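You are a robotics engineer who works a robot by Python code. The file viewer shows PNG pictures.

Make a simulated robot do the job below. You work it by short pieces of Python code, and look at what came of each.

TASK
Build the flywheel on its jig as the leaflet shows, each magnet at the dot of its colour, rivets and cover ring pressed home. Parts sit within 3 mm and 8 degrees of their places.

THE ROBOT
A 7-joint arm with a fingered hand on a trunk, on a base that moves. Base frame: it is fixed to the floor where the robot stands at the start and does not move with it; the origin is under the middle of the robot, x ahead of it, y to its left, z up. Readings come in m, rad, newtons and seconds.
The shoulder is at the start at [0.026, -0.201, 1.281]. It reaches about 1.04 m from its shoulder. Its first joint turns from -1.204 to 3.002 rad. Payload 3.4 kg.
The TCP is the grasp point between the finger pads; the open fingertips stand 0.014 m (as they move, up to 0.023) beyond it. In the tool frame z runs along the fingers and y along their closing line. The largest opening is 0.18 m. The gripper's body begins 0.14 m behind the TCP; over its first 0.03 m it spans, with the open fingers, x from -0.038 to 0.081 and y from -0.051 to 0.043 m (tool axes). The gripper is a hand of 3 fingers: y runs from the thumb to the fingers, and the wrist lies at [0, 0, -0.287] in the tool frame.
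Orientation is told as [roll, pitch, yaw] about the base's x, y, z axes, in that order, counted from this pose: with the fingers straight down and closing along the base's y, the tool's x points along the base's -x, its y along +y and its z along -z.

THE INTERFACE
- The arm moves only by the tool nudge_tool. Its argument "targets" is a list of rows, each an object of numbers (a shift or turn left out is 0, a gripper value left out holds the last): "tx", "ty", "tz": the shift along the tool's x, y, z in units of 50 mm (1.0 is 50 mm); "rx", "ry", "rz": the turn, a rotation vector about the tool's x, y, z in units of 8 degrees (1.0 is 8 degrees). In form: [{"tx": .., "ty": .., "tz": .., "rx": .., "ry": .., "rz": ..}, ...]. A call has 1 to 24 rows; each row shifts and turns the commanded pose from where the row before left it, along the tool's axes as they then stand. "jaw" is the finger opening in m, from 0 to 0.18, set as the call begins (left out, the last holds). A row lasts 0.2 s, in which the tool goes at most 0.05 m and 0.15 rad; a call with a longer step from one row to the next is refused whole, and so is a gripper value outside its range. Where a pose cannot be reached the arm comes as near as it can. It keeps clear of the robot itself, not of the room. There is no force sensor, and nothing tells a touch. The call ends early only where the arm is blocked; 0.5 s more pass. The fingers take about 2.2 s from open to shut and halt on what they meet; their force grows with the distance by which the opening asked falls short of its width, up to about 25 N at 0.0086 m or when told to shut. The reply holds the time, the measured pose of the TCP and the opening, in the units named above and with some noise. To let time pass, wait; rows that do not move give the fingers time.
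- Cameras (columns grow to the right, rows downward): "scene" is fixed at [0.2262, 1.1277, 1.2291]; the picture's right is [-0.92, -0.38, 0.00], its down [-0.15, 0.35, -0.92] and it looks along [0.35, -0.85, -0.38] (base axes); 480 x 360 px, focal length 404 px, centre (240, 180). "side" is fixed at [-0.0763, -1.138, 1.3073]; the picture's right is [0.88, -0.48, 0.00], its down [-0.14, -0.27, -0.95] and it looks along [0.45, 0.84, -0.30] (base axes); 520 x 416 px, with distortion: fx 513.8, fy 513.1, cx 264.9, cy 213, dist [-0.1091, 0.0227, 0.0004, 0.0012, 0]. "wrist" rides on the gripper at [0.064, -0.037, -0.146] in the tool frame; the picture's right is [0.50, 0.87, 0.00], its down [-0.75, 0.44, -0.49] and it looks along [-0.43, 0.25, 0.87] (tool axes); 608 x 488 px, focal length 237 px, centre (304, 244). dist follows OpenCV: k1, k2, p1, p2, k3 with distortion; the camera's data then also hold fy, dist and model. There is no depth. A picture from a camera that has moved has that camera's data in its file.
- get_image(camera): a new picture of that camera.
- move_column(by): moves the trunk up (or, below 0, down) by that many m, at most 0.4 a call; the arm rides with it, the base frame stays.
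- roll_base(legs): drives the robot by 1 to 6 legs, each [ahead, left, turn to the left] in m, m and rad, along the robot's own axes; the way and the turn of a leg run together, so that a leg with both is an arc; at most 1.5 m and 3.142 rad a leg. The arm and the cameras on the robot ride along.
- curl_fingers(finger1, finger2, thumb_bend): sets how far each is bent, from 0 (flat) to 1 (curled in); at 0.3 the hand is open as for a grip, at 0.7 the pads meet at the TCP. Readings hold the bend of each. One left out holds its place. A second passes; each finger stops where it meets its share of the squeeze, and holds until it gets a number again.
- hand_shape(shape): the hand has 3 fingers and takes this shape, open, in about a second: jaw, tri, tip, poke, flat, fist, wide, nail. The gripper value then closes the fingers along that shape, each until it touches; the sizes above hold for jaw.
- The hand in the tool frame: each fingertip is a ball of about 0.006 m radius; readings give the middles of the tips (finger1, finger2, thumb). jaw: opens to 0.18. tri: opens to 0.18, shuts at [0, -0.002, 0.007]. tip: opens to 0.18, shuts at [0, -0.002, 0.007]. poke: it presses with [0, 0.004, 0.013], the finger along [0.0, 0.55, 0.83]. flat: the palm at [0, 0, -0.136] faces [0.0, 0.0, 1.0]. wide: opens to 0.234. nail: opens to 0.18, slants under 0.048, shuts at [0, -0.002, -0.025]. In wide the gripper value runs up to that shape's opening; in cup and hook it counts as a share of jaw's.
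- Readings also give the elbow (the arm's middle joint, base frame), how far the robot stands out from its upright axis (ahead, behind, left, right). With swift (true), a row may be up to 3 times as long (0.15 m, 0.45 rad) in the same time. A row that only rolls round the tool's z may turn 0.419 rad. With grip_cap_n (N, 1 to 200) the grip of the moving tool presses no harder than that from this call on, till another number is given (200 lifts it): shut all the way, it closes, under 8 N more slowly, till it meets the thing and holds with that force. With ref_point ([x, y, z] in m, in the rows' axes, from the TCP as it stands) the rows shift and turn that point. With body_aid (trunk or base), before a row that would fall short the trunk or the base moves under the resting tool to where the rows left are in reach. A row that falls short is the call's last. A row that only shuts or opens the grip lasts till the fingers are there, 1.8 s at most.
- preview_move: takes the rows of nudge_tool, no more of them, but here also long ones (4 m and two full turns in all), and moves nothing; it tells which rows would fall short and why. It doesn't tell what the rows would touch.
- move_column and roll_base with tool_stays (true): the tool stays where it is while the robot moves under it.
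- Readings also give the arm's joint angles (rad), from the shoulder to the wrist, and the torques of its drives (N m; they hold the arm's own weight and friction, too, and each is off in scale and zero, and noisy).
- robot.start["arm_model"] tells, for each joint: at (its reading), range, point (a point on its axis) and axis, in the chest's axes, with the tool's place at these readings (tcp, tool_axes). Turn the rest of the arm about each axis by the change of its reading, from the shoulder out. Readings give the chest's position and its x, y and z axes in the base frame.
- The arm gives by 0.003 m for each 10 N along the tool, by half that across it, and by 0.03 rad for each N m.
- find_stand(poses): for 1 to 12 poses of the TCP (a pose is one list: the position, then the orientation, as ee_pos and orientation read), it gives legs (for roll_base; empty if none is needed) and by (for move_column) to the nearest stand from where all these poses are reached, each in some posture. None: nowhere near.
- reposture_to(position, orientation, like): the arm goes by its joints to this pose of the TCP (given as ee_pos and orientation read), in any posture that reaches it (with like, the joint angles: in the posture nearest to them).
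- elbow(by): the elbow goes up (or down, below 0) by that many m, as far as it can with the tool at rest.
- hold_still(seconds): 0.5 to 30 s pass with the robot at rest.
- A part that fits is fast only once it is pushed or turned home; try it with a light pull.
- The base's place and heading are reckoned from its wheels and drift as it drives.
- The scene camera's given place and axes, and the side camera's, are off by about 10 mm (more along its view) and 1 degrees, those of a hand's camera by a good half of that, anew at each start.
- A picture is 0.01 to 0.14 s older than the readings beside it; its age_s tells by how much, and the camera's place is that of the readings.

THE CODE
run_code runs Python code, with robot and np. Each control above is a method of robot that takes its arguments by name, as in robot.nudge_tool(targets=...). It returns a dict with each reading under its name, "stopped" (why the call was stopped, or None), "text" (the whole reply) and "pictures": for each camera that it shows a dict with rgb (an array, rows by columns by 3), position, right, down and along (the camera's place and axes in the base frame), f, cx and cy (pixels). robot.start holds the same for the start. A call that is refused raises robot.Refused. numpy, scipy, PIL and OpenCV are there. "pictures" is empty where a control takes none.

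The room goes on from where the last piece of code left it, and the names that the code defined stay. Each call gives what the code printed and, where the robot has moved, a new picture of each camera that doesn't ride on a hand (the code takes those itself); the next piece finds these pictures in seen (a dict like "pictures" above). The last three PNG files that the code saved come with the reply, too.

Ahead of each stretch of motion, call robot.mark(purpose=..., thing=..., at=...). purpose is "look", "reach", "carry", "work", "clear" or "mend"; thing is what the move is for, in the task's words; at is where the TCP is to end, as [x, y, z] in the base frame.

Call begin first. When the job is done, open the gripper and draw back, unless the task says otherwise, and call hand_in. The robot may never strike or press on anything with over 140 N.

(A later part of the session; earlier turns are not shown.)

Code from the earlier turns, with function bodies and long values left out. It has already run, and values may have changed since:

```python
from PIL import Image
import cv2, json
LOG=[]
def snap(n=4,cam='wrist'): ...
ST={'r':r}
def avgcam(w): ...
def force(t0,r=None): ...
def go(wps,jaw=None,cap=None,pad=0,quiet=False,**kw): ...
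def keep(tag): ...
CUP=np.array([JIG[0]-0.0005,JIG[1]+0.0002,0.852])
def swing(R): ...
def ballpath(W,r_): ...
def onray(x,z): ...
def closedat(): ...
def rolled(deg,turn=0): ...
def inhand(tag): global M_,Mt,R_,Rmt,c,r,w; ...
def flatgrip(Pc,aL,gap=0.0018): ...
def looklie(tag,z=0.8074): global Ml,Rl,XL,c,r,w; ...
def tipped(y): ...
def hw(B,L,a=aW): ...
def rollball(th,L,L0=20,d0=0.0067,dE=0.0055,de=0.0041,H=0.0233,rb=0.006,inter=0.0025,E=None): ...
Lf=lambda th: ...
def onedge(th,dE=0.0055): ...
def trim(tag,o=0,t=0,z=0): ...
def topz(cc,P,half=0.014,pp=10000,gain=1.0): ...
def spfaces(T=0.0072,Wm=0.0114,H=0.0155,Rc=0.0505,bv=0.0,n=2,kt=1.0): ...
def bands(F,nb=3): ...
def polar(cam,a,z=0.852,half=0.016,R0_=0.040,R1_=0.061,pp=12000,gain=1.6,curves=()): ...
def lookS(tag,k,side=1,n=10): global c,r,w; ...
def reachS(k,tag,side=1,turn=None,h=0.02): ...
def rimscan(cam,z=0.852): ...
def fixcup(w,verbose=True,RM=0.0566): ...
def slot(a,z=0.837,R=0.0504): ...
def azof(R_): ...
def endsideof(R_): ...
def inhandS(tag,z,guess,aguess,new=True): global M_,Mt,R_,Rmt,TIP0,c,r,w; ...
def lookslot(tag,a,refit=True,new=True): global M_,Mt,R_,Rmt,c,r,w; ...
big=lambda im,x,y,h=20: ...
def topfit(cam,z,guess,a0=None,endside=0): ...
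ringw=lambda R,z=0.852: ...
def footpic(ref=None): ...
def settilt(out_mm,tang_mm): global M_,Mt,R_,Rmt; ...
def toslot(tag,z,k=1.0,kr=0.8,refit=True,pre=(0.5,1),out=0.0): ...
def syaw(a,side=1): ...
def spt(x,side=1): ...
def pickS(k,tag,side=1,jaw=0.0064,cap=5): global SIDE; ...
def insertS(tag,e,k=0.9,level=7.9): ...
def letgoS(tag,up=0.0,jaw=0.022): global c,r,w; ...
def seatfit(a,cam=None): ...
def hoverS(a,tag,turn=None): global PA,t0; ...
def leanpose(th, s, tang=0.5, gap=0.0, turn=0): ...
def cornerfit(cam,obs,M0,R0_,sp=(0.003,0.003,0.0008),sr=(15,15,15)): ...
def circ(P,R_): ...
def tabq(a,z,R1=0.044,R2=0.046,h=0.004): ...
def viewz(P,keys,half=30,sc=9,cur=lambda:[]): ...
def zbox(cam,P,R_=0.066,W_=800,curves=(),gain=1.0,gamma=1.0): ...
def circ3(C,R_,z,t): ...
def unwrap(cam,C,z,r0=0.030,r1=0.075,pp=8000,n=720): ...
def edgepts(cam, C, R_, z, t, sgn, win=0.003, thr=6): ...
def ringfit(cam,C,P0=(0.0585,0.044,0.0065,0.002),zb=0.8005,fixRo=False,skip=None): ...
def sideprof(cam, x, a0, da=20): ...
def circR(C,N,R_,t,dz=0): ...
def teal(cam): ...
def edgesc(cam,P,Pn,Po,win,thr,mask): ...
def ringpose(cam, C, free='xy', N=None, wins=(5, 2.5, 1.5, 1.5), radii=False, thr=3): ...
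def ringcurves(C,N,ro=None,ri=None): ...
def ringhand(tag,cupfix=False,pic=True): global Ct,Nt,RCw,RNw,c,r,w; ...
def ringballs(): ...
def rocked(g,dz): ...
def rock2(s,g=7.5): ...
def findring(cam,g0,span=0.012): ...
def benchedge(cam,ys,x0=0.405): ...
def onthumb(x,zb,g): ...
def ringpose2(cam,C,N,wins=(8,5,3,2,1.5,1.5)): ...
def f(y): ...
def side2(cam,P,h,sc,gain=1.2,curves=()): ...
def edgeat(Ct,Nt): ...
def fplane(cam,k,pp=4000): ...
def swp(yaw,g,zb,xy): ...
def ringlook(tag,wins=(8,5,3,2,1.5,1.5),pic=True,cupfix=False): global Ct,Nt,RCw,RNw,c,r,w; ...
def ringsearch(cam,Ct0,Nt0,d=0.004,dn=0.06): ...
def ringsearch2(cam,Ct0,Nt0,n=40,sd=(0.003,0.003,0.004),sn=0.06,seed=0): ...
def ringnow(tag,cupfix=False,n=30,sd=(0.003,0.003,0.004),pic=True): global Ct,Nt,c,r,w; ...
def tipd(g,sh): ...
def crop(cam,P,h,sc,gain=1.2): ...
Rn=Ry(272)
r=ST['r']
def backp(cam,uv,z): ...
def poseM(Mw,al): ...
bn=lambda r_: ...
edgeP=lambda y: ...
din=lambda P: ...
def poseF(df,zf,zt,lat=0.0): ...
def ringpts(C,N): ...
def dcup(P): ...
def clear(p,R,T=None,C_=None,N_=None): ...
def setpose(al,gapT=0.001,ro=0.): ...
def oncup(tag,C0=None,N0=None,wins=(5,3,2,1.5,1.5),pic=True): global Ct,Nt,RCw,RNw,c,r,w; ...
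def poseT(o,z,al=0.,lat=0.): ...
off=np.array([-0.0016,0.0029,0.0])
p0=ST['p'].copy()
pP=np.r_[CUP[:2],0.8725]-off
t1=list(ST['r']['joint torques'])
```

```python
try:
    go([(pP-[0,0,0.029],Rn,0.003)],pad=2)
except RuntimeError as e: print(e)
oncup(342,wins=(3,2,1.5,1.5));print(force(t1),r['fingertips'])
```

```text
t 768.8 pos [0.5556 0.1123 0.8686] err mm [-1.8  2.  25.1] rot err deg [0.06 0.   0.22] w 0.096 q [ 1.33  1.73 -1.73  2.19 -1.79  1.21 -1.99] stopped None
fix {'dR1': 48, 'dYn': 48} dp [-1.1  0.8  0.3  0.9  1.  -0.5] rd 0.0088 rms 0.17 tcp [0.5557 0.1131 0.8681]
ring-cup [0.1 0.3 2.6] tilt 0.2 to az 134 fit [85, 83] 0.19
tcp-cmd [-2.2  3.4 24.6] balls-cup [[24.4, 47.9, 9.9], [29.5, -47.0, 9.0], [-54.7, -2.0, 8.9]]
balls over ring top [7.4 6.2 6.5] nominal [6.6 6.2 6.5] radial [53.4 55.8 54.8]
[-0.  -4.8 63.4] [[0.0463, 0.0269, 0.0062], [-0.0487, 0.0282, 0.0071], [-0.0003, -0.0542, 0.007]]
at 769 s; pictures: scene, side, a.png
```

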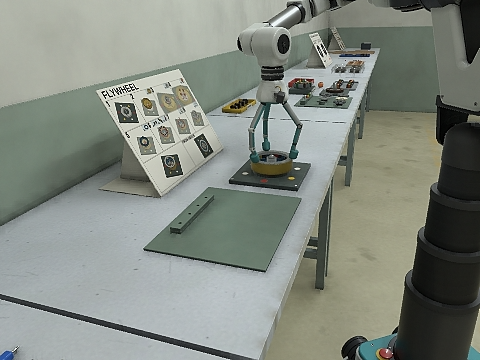

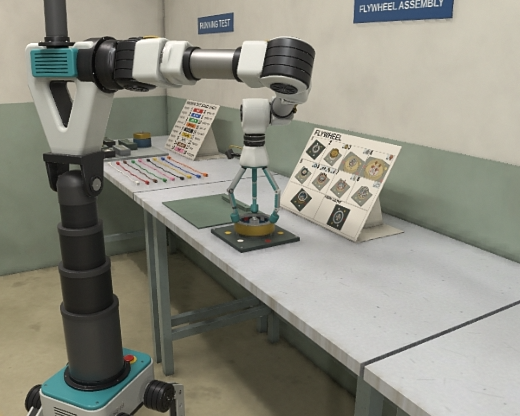

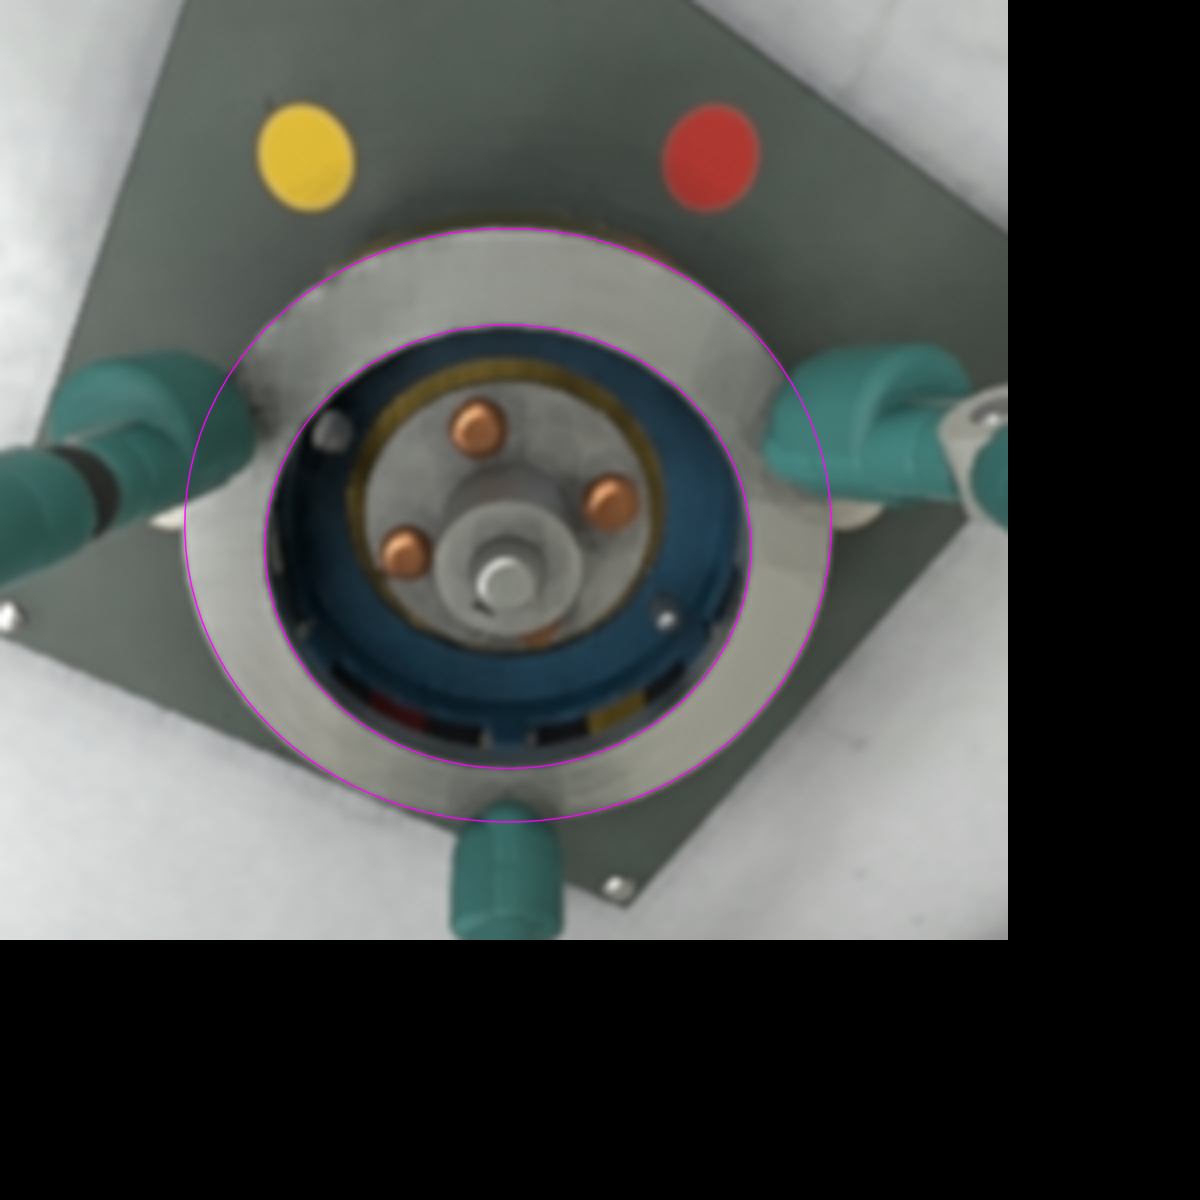

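```python
prev=None
for i,L in enumerate(LOG[:225]):
    p=np.array(L['ee_pos'])
    if np.linalg.norm(p[:2]-CUP[:2])<0.04 and p[2]<0.87:
        F=force(prev['joint torques'],L) if prev is not None else 0
        print(i,L['clock'],p.round(4),np.round(np.degrees(L['orientation'])),L['gripper_width'],L['shape'],'dF',F)
    prev=L
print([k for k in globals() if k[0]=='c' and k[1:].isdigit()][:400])
```

```text
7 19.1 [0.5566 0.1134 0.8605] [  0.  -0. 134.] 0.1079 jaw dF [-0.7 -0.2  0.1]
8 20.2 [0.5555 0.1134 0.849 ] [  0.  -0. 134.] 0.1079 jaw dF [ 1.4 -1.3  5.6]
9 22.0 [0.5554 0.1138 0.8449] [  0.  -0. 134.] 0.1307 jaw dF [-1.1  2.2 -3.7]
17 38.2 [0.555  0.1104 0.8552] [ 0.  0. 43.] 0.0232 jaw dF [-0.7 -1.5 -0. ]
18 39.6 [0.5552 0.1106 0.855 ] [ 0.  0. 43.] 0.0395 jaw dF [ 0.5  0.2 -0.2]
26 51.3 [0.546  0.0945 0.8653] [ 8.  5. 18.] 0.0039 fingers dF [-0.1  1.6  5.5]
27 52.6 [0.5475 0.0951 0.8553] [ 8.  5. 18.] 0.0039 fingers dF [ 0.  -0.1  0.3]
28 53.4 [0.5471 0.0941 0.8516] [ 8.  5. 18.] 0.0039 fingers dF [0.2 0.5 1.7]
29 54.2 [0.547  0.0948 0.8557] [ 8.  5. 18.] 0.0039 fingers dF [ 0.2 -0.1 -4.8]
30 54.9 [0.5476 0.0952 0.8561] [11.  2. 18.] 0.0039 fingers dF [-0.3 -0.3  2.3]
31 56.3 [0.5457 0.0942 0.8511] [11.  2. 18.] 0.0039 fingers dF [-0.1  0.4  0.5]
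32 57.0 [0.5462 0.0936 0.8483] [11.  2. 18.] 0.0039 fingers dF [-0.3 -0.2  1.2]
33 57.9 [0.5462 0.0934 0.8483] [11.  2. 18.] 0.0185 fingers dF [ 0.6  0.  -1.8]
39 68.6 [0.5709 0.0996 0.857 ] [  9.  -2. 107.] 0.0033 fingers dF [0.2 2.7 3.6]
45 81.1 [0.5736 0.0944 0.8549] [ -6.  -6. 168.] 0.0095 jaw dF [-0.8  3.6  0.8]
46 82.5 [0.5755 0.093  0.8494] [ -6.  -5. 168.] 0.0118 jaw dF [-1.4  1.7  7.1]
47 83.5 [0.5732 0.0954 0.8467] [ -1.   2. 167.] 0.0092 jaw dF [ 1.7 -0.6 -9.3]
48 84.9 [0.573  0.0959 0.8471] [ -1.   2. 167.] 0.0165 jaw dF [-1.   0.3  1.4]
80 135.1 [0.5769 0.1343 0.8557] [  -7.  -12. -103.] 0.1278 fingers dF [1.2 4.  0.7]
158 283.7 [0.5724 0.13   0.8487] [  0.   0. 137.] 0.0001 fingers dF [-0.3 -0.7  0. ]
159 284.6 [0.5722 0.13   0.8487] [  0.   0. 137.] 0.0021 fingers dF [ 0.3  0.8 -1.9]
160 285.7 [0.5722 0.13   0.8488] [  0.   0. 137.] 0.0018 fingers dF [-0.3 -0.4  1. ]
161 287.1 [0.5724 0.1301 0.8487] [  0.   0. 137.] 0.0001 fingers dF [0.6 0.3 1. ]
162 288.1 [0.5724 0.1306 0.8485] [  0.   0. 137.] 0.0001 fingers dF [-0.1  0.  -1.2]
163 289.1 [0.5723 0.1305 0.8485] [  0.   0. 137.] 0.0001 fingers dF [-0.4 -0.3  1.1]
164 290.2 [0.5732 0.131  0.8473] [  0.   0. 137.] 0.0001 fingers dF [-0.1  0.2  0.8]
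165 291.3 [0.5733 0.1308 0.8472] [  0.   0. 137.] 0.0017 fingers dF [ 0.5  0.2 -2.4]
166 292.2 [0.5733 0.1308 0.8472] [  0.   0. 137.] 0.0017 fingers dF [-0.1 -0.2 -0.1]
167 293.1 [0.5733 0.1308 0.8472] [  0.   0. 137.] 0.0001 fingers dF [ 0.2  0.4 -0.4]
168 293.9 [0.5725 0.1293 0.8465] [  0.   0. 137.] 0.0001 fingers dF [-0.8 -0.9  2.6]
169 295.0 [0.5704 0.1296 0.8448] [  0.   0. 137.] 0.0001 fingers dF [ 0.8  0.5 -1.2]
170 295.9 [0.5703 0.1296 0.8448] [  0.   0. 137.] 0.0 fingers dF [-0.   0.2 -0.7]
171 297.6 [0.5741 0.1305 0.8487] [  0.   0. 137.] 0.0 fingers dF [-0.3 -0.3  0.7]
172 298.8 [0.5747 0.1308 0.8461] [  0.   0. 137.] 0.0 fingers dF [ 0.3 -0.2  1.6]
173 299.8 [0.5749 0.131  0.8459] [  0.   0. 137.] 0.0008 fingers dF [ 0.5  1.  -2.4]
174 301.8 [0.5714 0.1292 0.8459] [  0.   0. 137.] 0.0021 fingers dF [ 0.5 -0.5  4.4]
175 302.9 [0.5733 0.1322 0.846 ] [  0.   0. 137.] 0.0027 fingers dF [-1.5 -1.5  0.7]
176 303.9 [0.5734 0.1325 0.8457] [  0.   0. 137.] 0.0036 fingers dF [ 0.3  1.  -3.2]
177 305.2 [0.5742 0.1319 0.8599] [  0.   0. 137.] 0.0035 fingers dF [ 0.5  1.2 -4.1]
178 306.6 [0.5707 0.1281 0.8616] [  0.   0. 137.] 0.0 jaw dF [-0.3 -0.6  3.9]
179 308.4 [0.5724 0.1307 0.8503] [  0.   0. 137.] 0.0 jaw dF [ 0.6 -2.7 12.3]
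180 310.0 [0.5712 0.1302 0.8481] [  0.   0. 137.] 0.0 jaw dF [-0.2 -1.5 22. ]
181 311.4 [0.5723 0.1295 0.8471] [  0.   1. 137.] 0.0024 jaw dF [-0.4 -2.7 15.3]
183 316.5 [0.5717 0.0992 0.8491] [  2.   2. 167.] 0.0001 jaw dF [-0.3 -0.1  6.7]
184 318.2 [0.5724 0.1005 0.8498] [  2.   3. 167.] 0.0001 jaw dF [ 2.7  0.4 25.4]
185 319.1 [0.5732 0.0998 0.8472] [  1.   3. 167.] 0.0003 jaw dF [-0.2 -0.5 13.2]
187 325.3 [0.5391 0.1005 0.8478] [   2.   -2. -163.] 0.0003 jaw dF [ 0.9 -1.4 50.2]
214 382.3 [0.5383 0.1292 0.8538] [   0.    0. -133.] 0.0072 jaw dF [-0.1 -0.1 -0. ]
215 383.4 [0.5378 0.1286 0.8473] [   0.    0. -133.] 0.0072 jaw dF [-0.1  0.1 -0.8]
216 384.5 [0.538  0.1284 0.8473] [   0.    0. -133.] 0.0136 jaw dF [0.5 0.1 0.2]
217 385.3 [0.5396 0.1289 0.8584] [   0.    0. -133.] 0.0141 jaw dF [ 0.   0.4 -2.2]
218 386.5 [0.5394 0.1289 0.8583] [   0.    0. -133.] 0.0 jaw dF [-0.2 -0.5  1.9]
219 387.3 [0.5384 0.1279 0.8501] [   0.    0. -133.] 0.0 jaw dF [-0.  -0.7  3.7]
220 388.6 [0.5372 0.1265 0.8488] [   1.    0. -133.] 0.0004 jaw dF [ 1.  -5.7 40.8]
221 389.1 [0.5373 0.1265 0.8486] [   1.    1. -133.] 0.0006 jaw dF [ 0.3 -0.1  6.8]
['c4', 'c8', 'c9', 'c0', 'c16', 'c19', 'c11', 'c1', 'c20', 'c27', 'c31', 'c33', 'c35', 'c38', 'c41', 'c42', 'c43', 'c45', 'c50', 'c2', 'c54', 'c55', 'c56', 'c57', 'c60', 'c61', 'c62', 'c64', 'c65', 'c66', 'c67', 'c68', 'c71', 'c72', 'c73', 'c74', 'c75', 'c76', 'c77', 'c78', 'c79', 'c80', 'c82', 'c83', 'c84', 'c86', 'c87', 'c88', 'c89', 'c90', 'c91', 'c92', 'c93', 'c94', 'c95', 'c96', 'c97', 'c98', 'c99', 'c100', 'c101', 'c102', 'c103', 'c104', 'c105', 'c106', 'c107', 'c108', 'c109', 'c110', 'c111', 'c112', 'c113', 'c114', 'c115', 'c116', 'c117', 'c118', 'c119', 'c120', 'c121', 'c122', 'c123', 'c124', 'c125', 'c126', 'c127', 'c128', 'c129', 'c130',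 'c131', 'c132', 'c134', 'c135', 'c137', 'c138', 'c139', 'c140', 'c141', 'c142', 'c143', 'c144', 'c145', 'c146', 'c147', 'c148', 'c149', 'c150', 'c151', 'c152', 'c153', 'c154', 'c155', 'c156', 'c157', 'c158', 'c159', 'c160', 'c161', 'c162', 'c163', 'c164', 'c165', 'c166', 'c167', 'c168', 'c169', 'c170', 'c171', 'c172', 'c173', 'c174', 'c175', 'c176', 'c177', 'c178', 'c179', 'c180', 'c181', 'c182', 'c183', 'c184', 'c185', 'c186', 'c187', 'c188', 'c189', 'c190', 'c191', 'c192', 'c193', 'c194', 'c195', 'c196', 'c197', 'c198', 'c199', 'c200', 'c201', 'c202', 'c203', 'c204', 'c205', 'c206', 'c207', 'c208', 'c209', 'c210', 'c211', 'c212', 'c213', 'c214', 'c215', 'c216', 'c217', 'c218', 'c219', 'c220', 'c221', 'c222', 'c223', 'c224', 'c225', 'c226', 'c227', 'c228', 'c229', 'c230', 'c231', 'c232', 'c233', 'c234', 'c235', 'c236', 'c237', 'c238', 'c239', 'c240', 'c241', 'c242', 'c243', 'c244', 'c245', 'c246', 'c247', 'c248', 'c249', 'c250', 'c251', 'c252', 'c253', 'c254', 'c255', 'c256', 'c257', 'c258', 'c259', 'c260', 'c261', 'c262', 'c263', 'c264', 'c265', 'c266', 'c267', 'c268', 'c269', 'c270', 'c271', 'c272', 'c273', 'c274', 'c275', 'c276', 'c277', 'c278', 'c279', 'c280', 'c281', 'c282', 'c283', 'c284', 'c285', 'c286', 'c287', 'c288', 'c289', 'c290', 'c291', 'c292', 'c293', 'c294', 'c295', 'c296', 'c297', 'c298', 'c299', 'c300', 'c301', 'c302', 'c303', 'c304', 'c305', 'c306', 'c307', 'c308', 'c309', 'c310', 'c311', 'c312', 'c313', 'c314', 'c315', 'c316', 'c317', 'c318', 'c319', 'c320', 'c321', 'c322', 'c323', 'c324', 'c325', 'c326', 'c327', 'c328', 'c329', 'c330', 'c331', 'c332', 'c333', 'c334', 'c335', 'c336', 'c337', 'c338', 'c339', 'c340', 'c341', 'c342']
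at 769 s; pictures: none, as the robot has not moved
```

```python
robot.mark(purpose="clear",thing="cover ring",at=[0.556,0.113,0.885])
go([(pP-[0,0,0.004],Rn,0.007),(pP+[0,0,0.012],Rn,0.008)])
oncup(343,wins=(3,2,1.5,1.5));print(force(t1),r['fingertips'])
```

```text
t 770.6 pos [0.557  0.1121 0.8863] err mm [-0.4  1.8  1.8] rot err deg [ 0.12 -0.22  0.05] w 0.096 q [ 1.33  1.76 -1.68  2.23 -1.77  1.26 -1.98] stopped None
fix {'dR1': 48, 'dYn': 48} dp [-0.   1.1  0.6  1.3 -0.1 -0.3] rd 0.0088 rms 0.17 tcp [0.5567 0.113  0.8853]
ring-cup [0.3 0.3 3.1] tilt 0.6 to az 66 fit [100, 80] 0.2
tcp-cmd [-1.3  3.4  0.8] balls-cup [[26.0, 48.4, 25.7], [29.5, -46.6, 25.8], [-54.3, -1.3, 26.5]]
balls over ring top [23.2 22.4 23.1] nominal [24.1 22.8 22.7] radial [54.3 55.4 54.8]
[ 0.2  0.6 -2.6] [[0.0469, 0.0274, 0.0078], [-0.0482, 0.0274, 0.0075], [0.0002, -0.0547, 0.0066]]
at 771 s; pictures: scene, side, a.png
```

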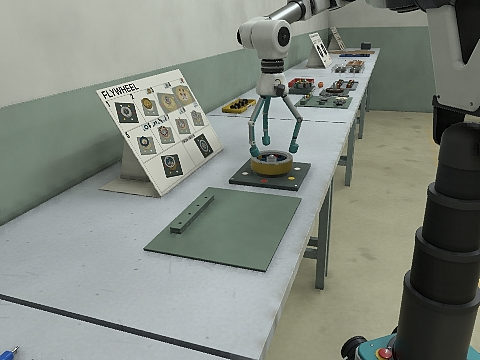

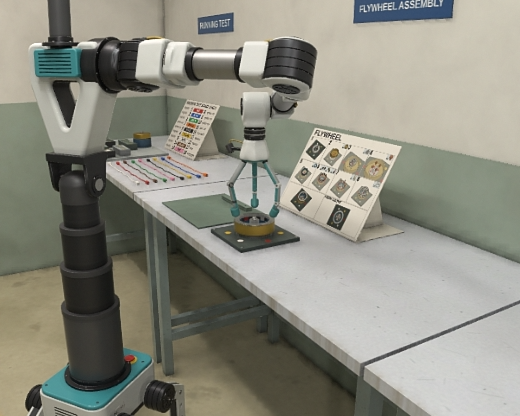

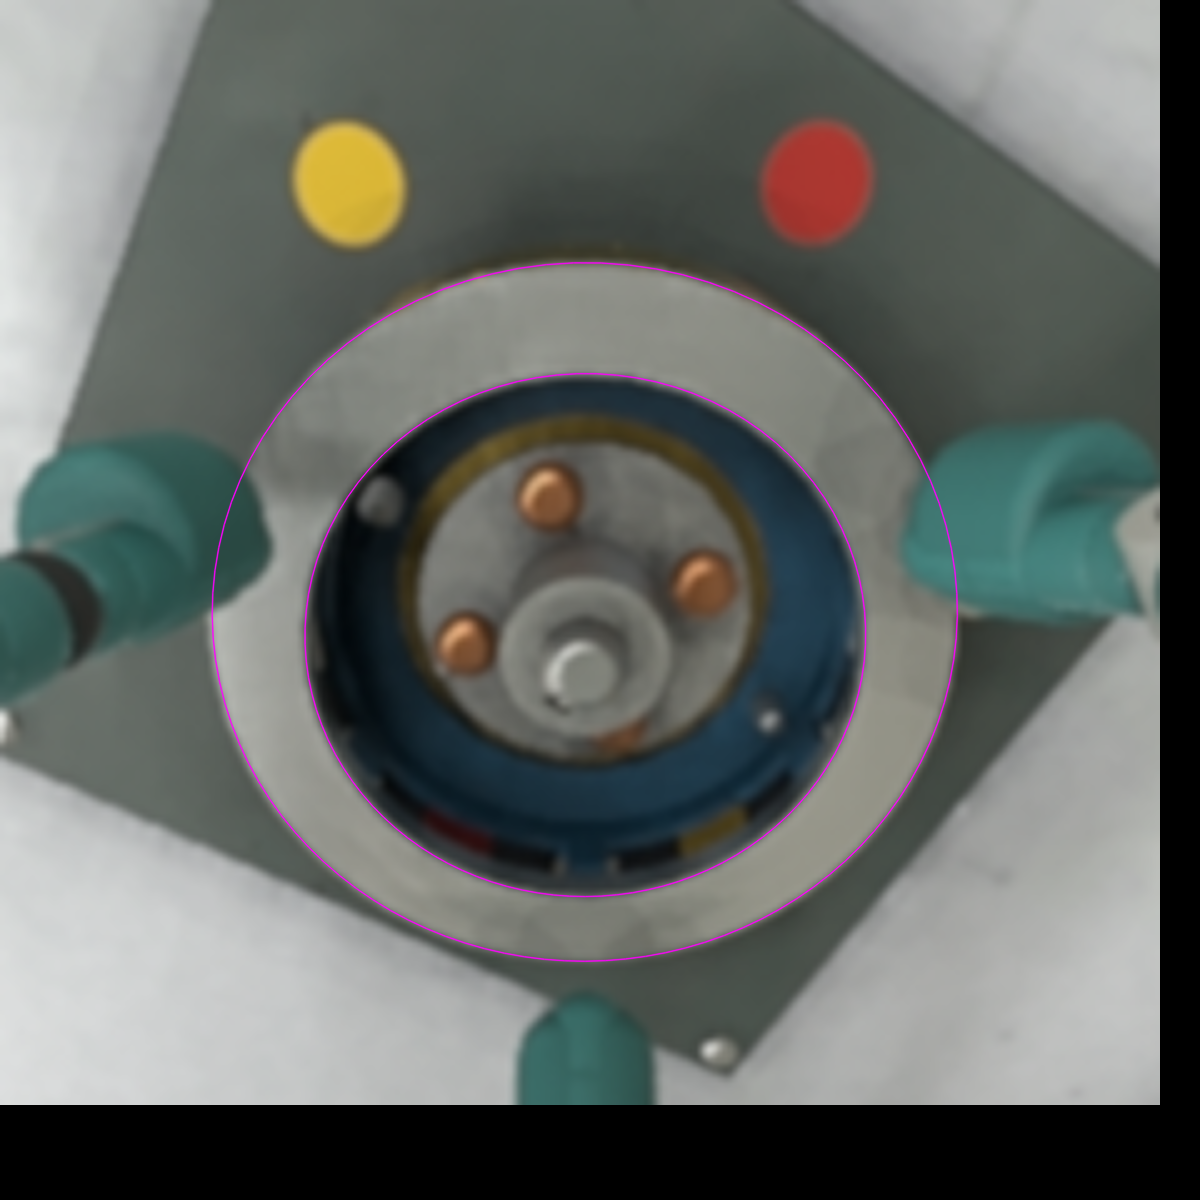

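```python
robot.mark(purpose="clear",thing="flywheel",at=[0.480,0.205,0.955])
go([([0.552,0.117,0.905],Rn,0.012),([0.520,0.155,0.940],Rn,0.025),([0.485,0.198,0.954],Rn,0.02),([0.480,0.205,0.955],Rn,0.01)],jaw=0.15)
w=snap(24);r=ST['r'];c=avgcam(w);keep(344)
Image.fromarray(np.clip(cv2.resize(c['rgb'],None,fx=2,fy=2,interpolation=cv2.INTER_CUBIC),0,255).astype(np.uint8)).save('b.png')
Image.fromarray(crop(c,CUP-[0,0,0.01],85,7,1.25)).save('a.png')
s_=snap(24,'side');sc_=snap(24,'scene')
Image.fromarray(np.hstack([crop(s_,CUP,36,10,1.0),crop(sc_,CUP,36,10,1.0)])).save('c.png')
```

```text
t 772.9 pos [0.4792 0.2051 0.9563] err mm [-0.8  0.1  1.3] rot err deg [ 0.13 -0.34  0.05] w 0.1506 q [ 1.39  1.49 -1.5   2.45 -1.69  1.5  -1.52] stopped None
at 773 s; pictures: scene, side, b.png, a.png, c.png
```

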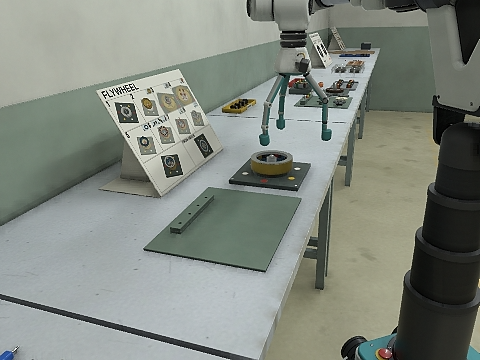

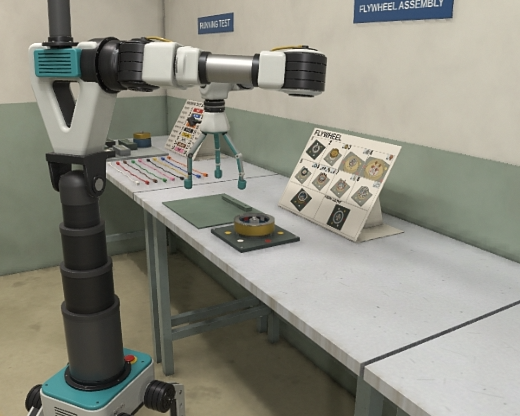

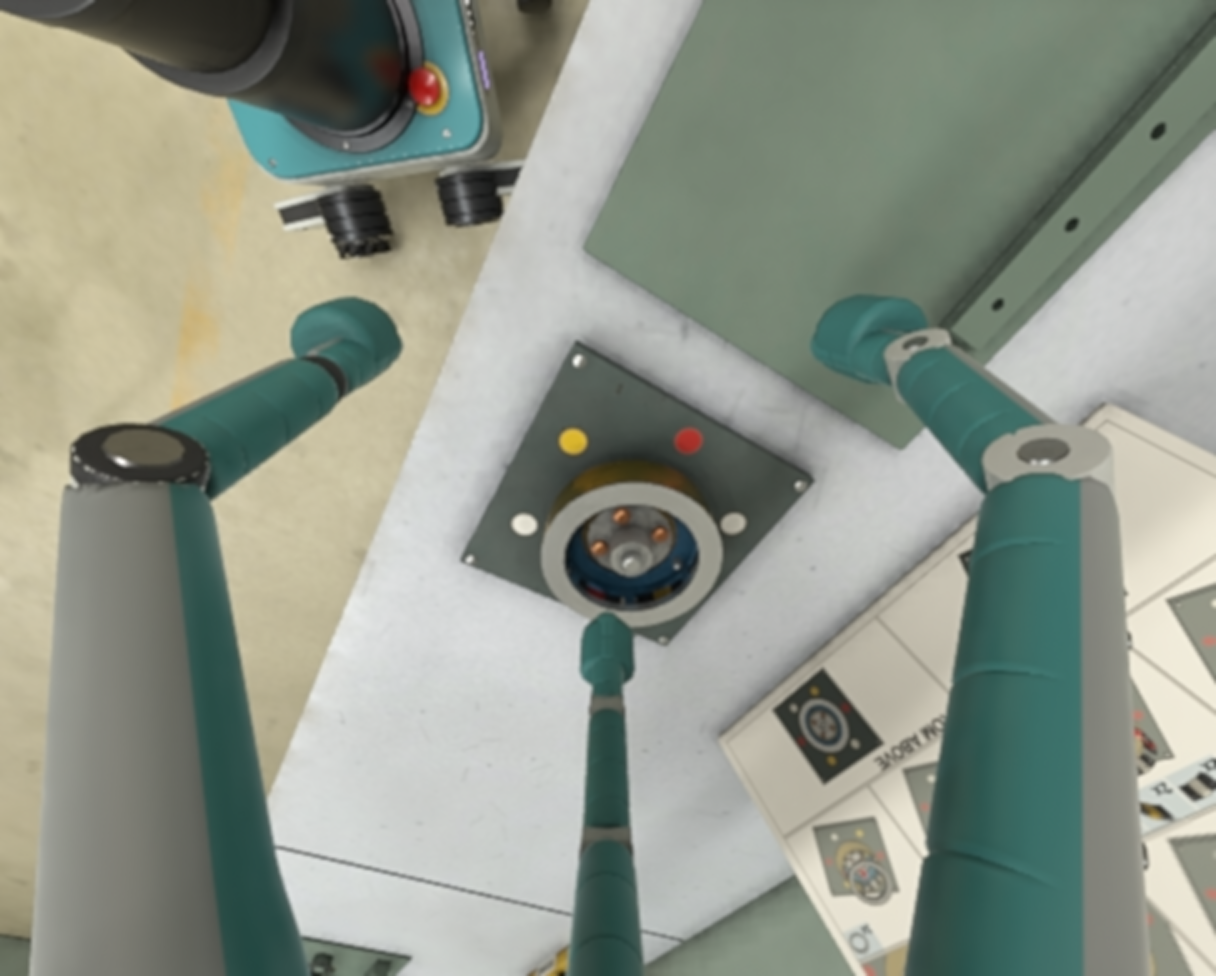

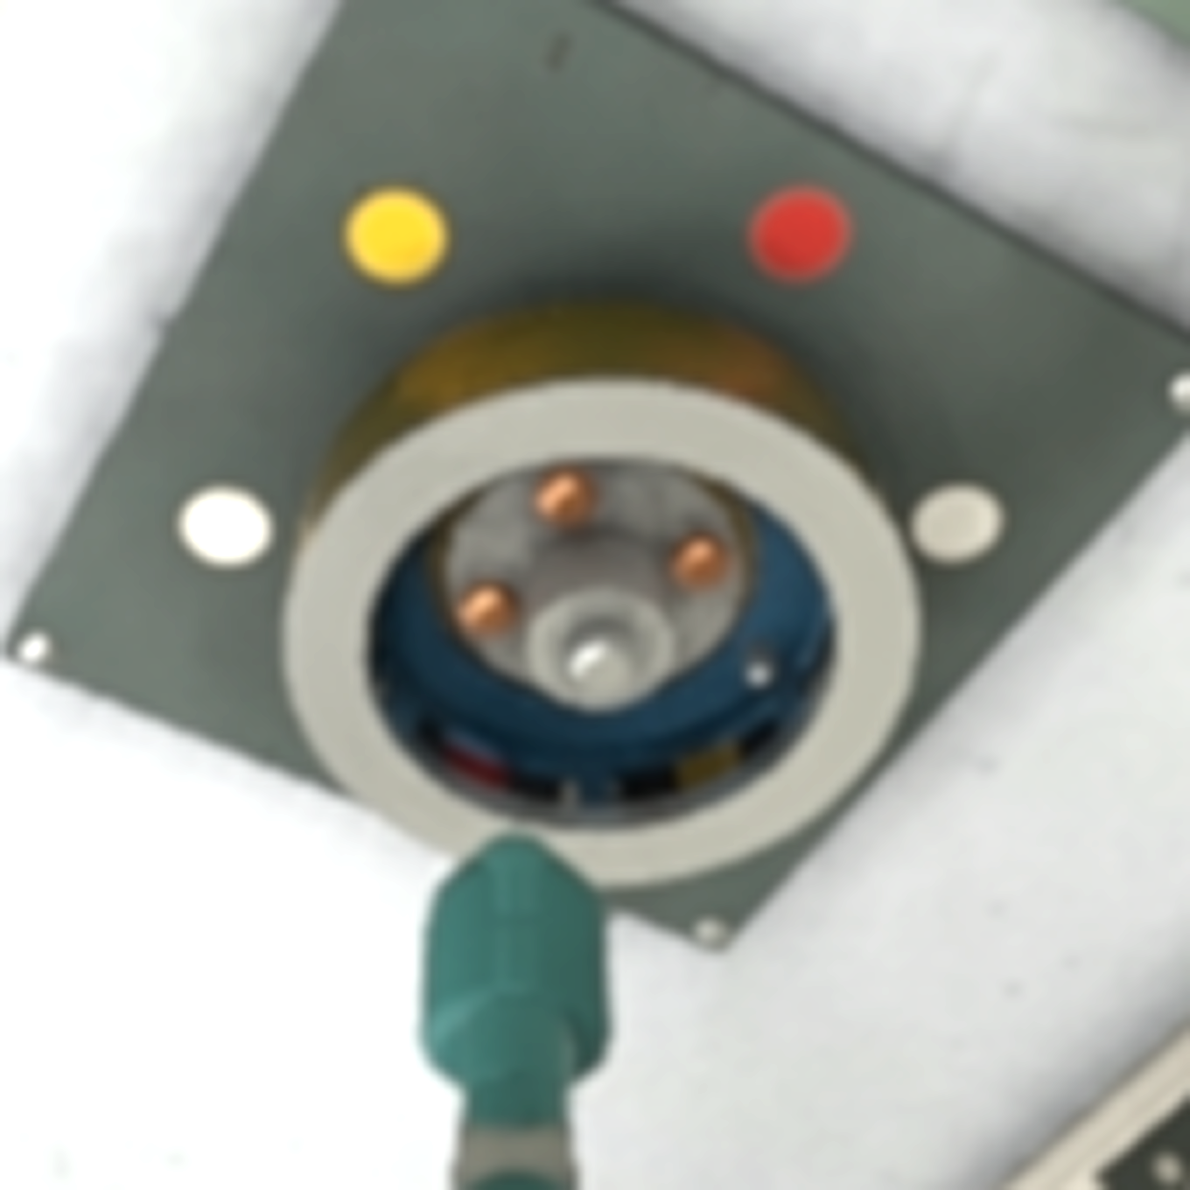

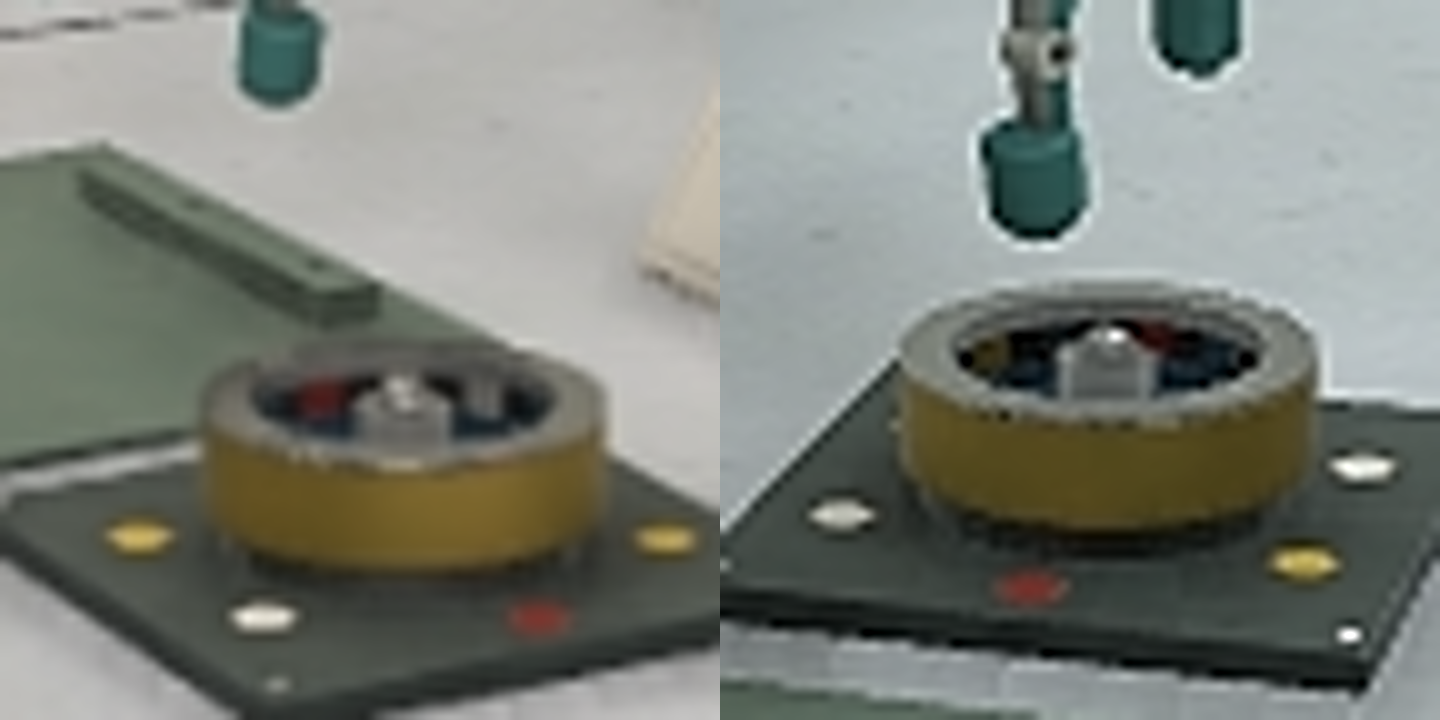

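Request:
hand_in()

```text
Handed in.
```

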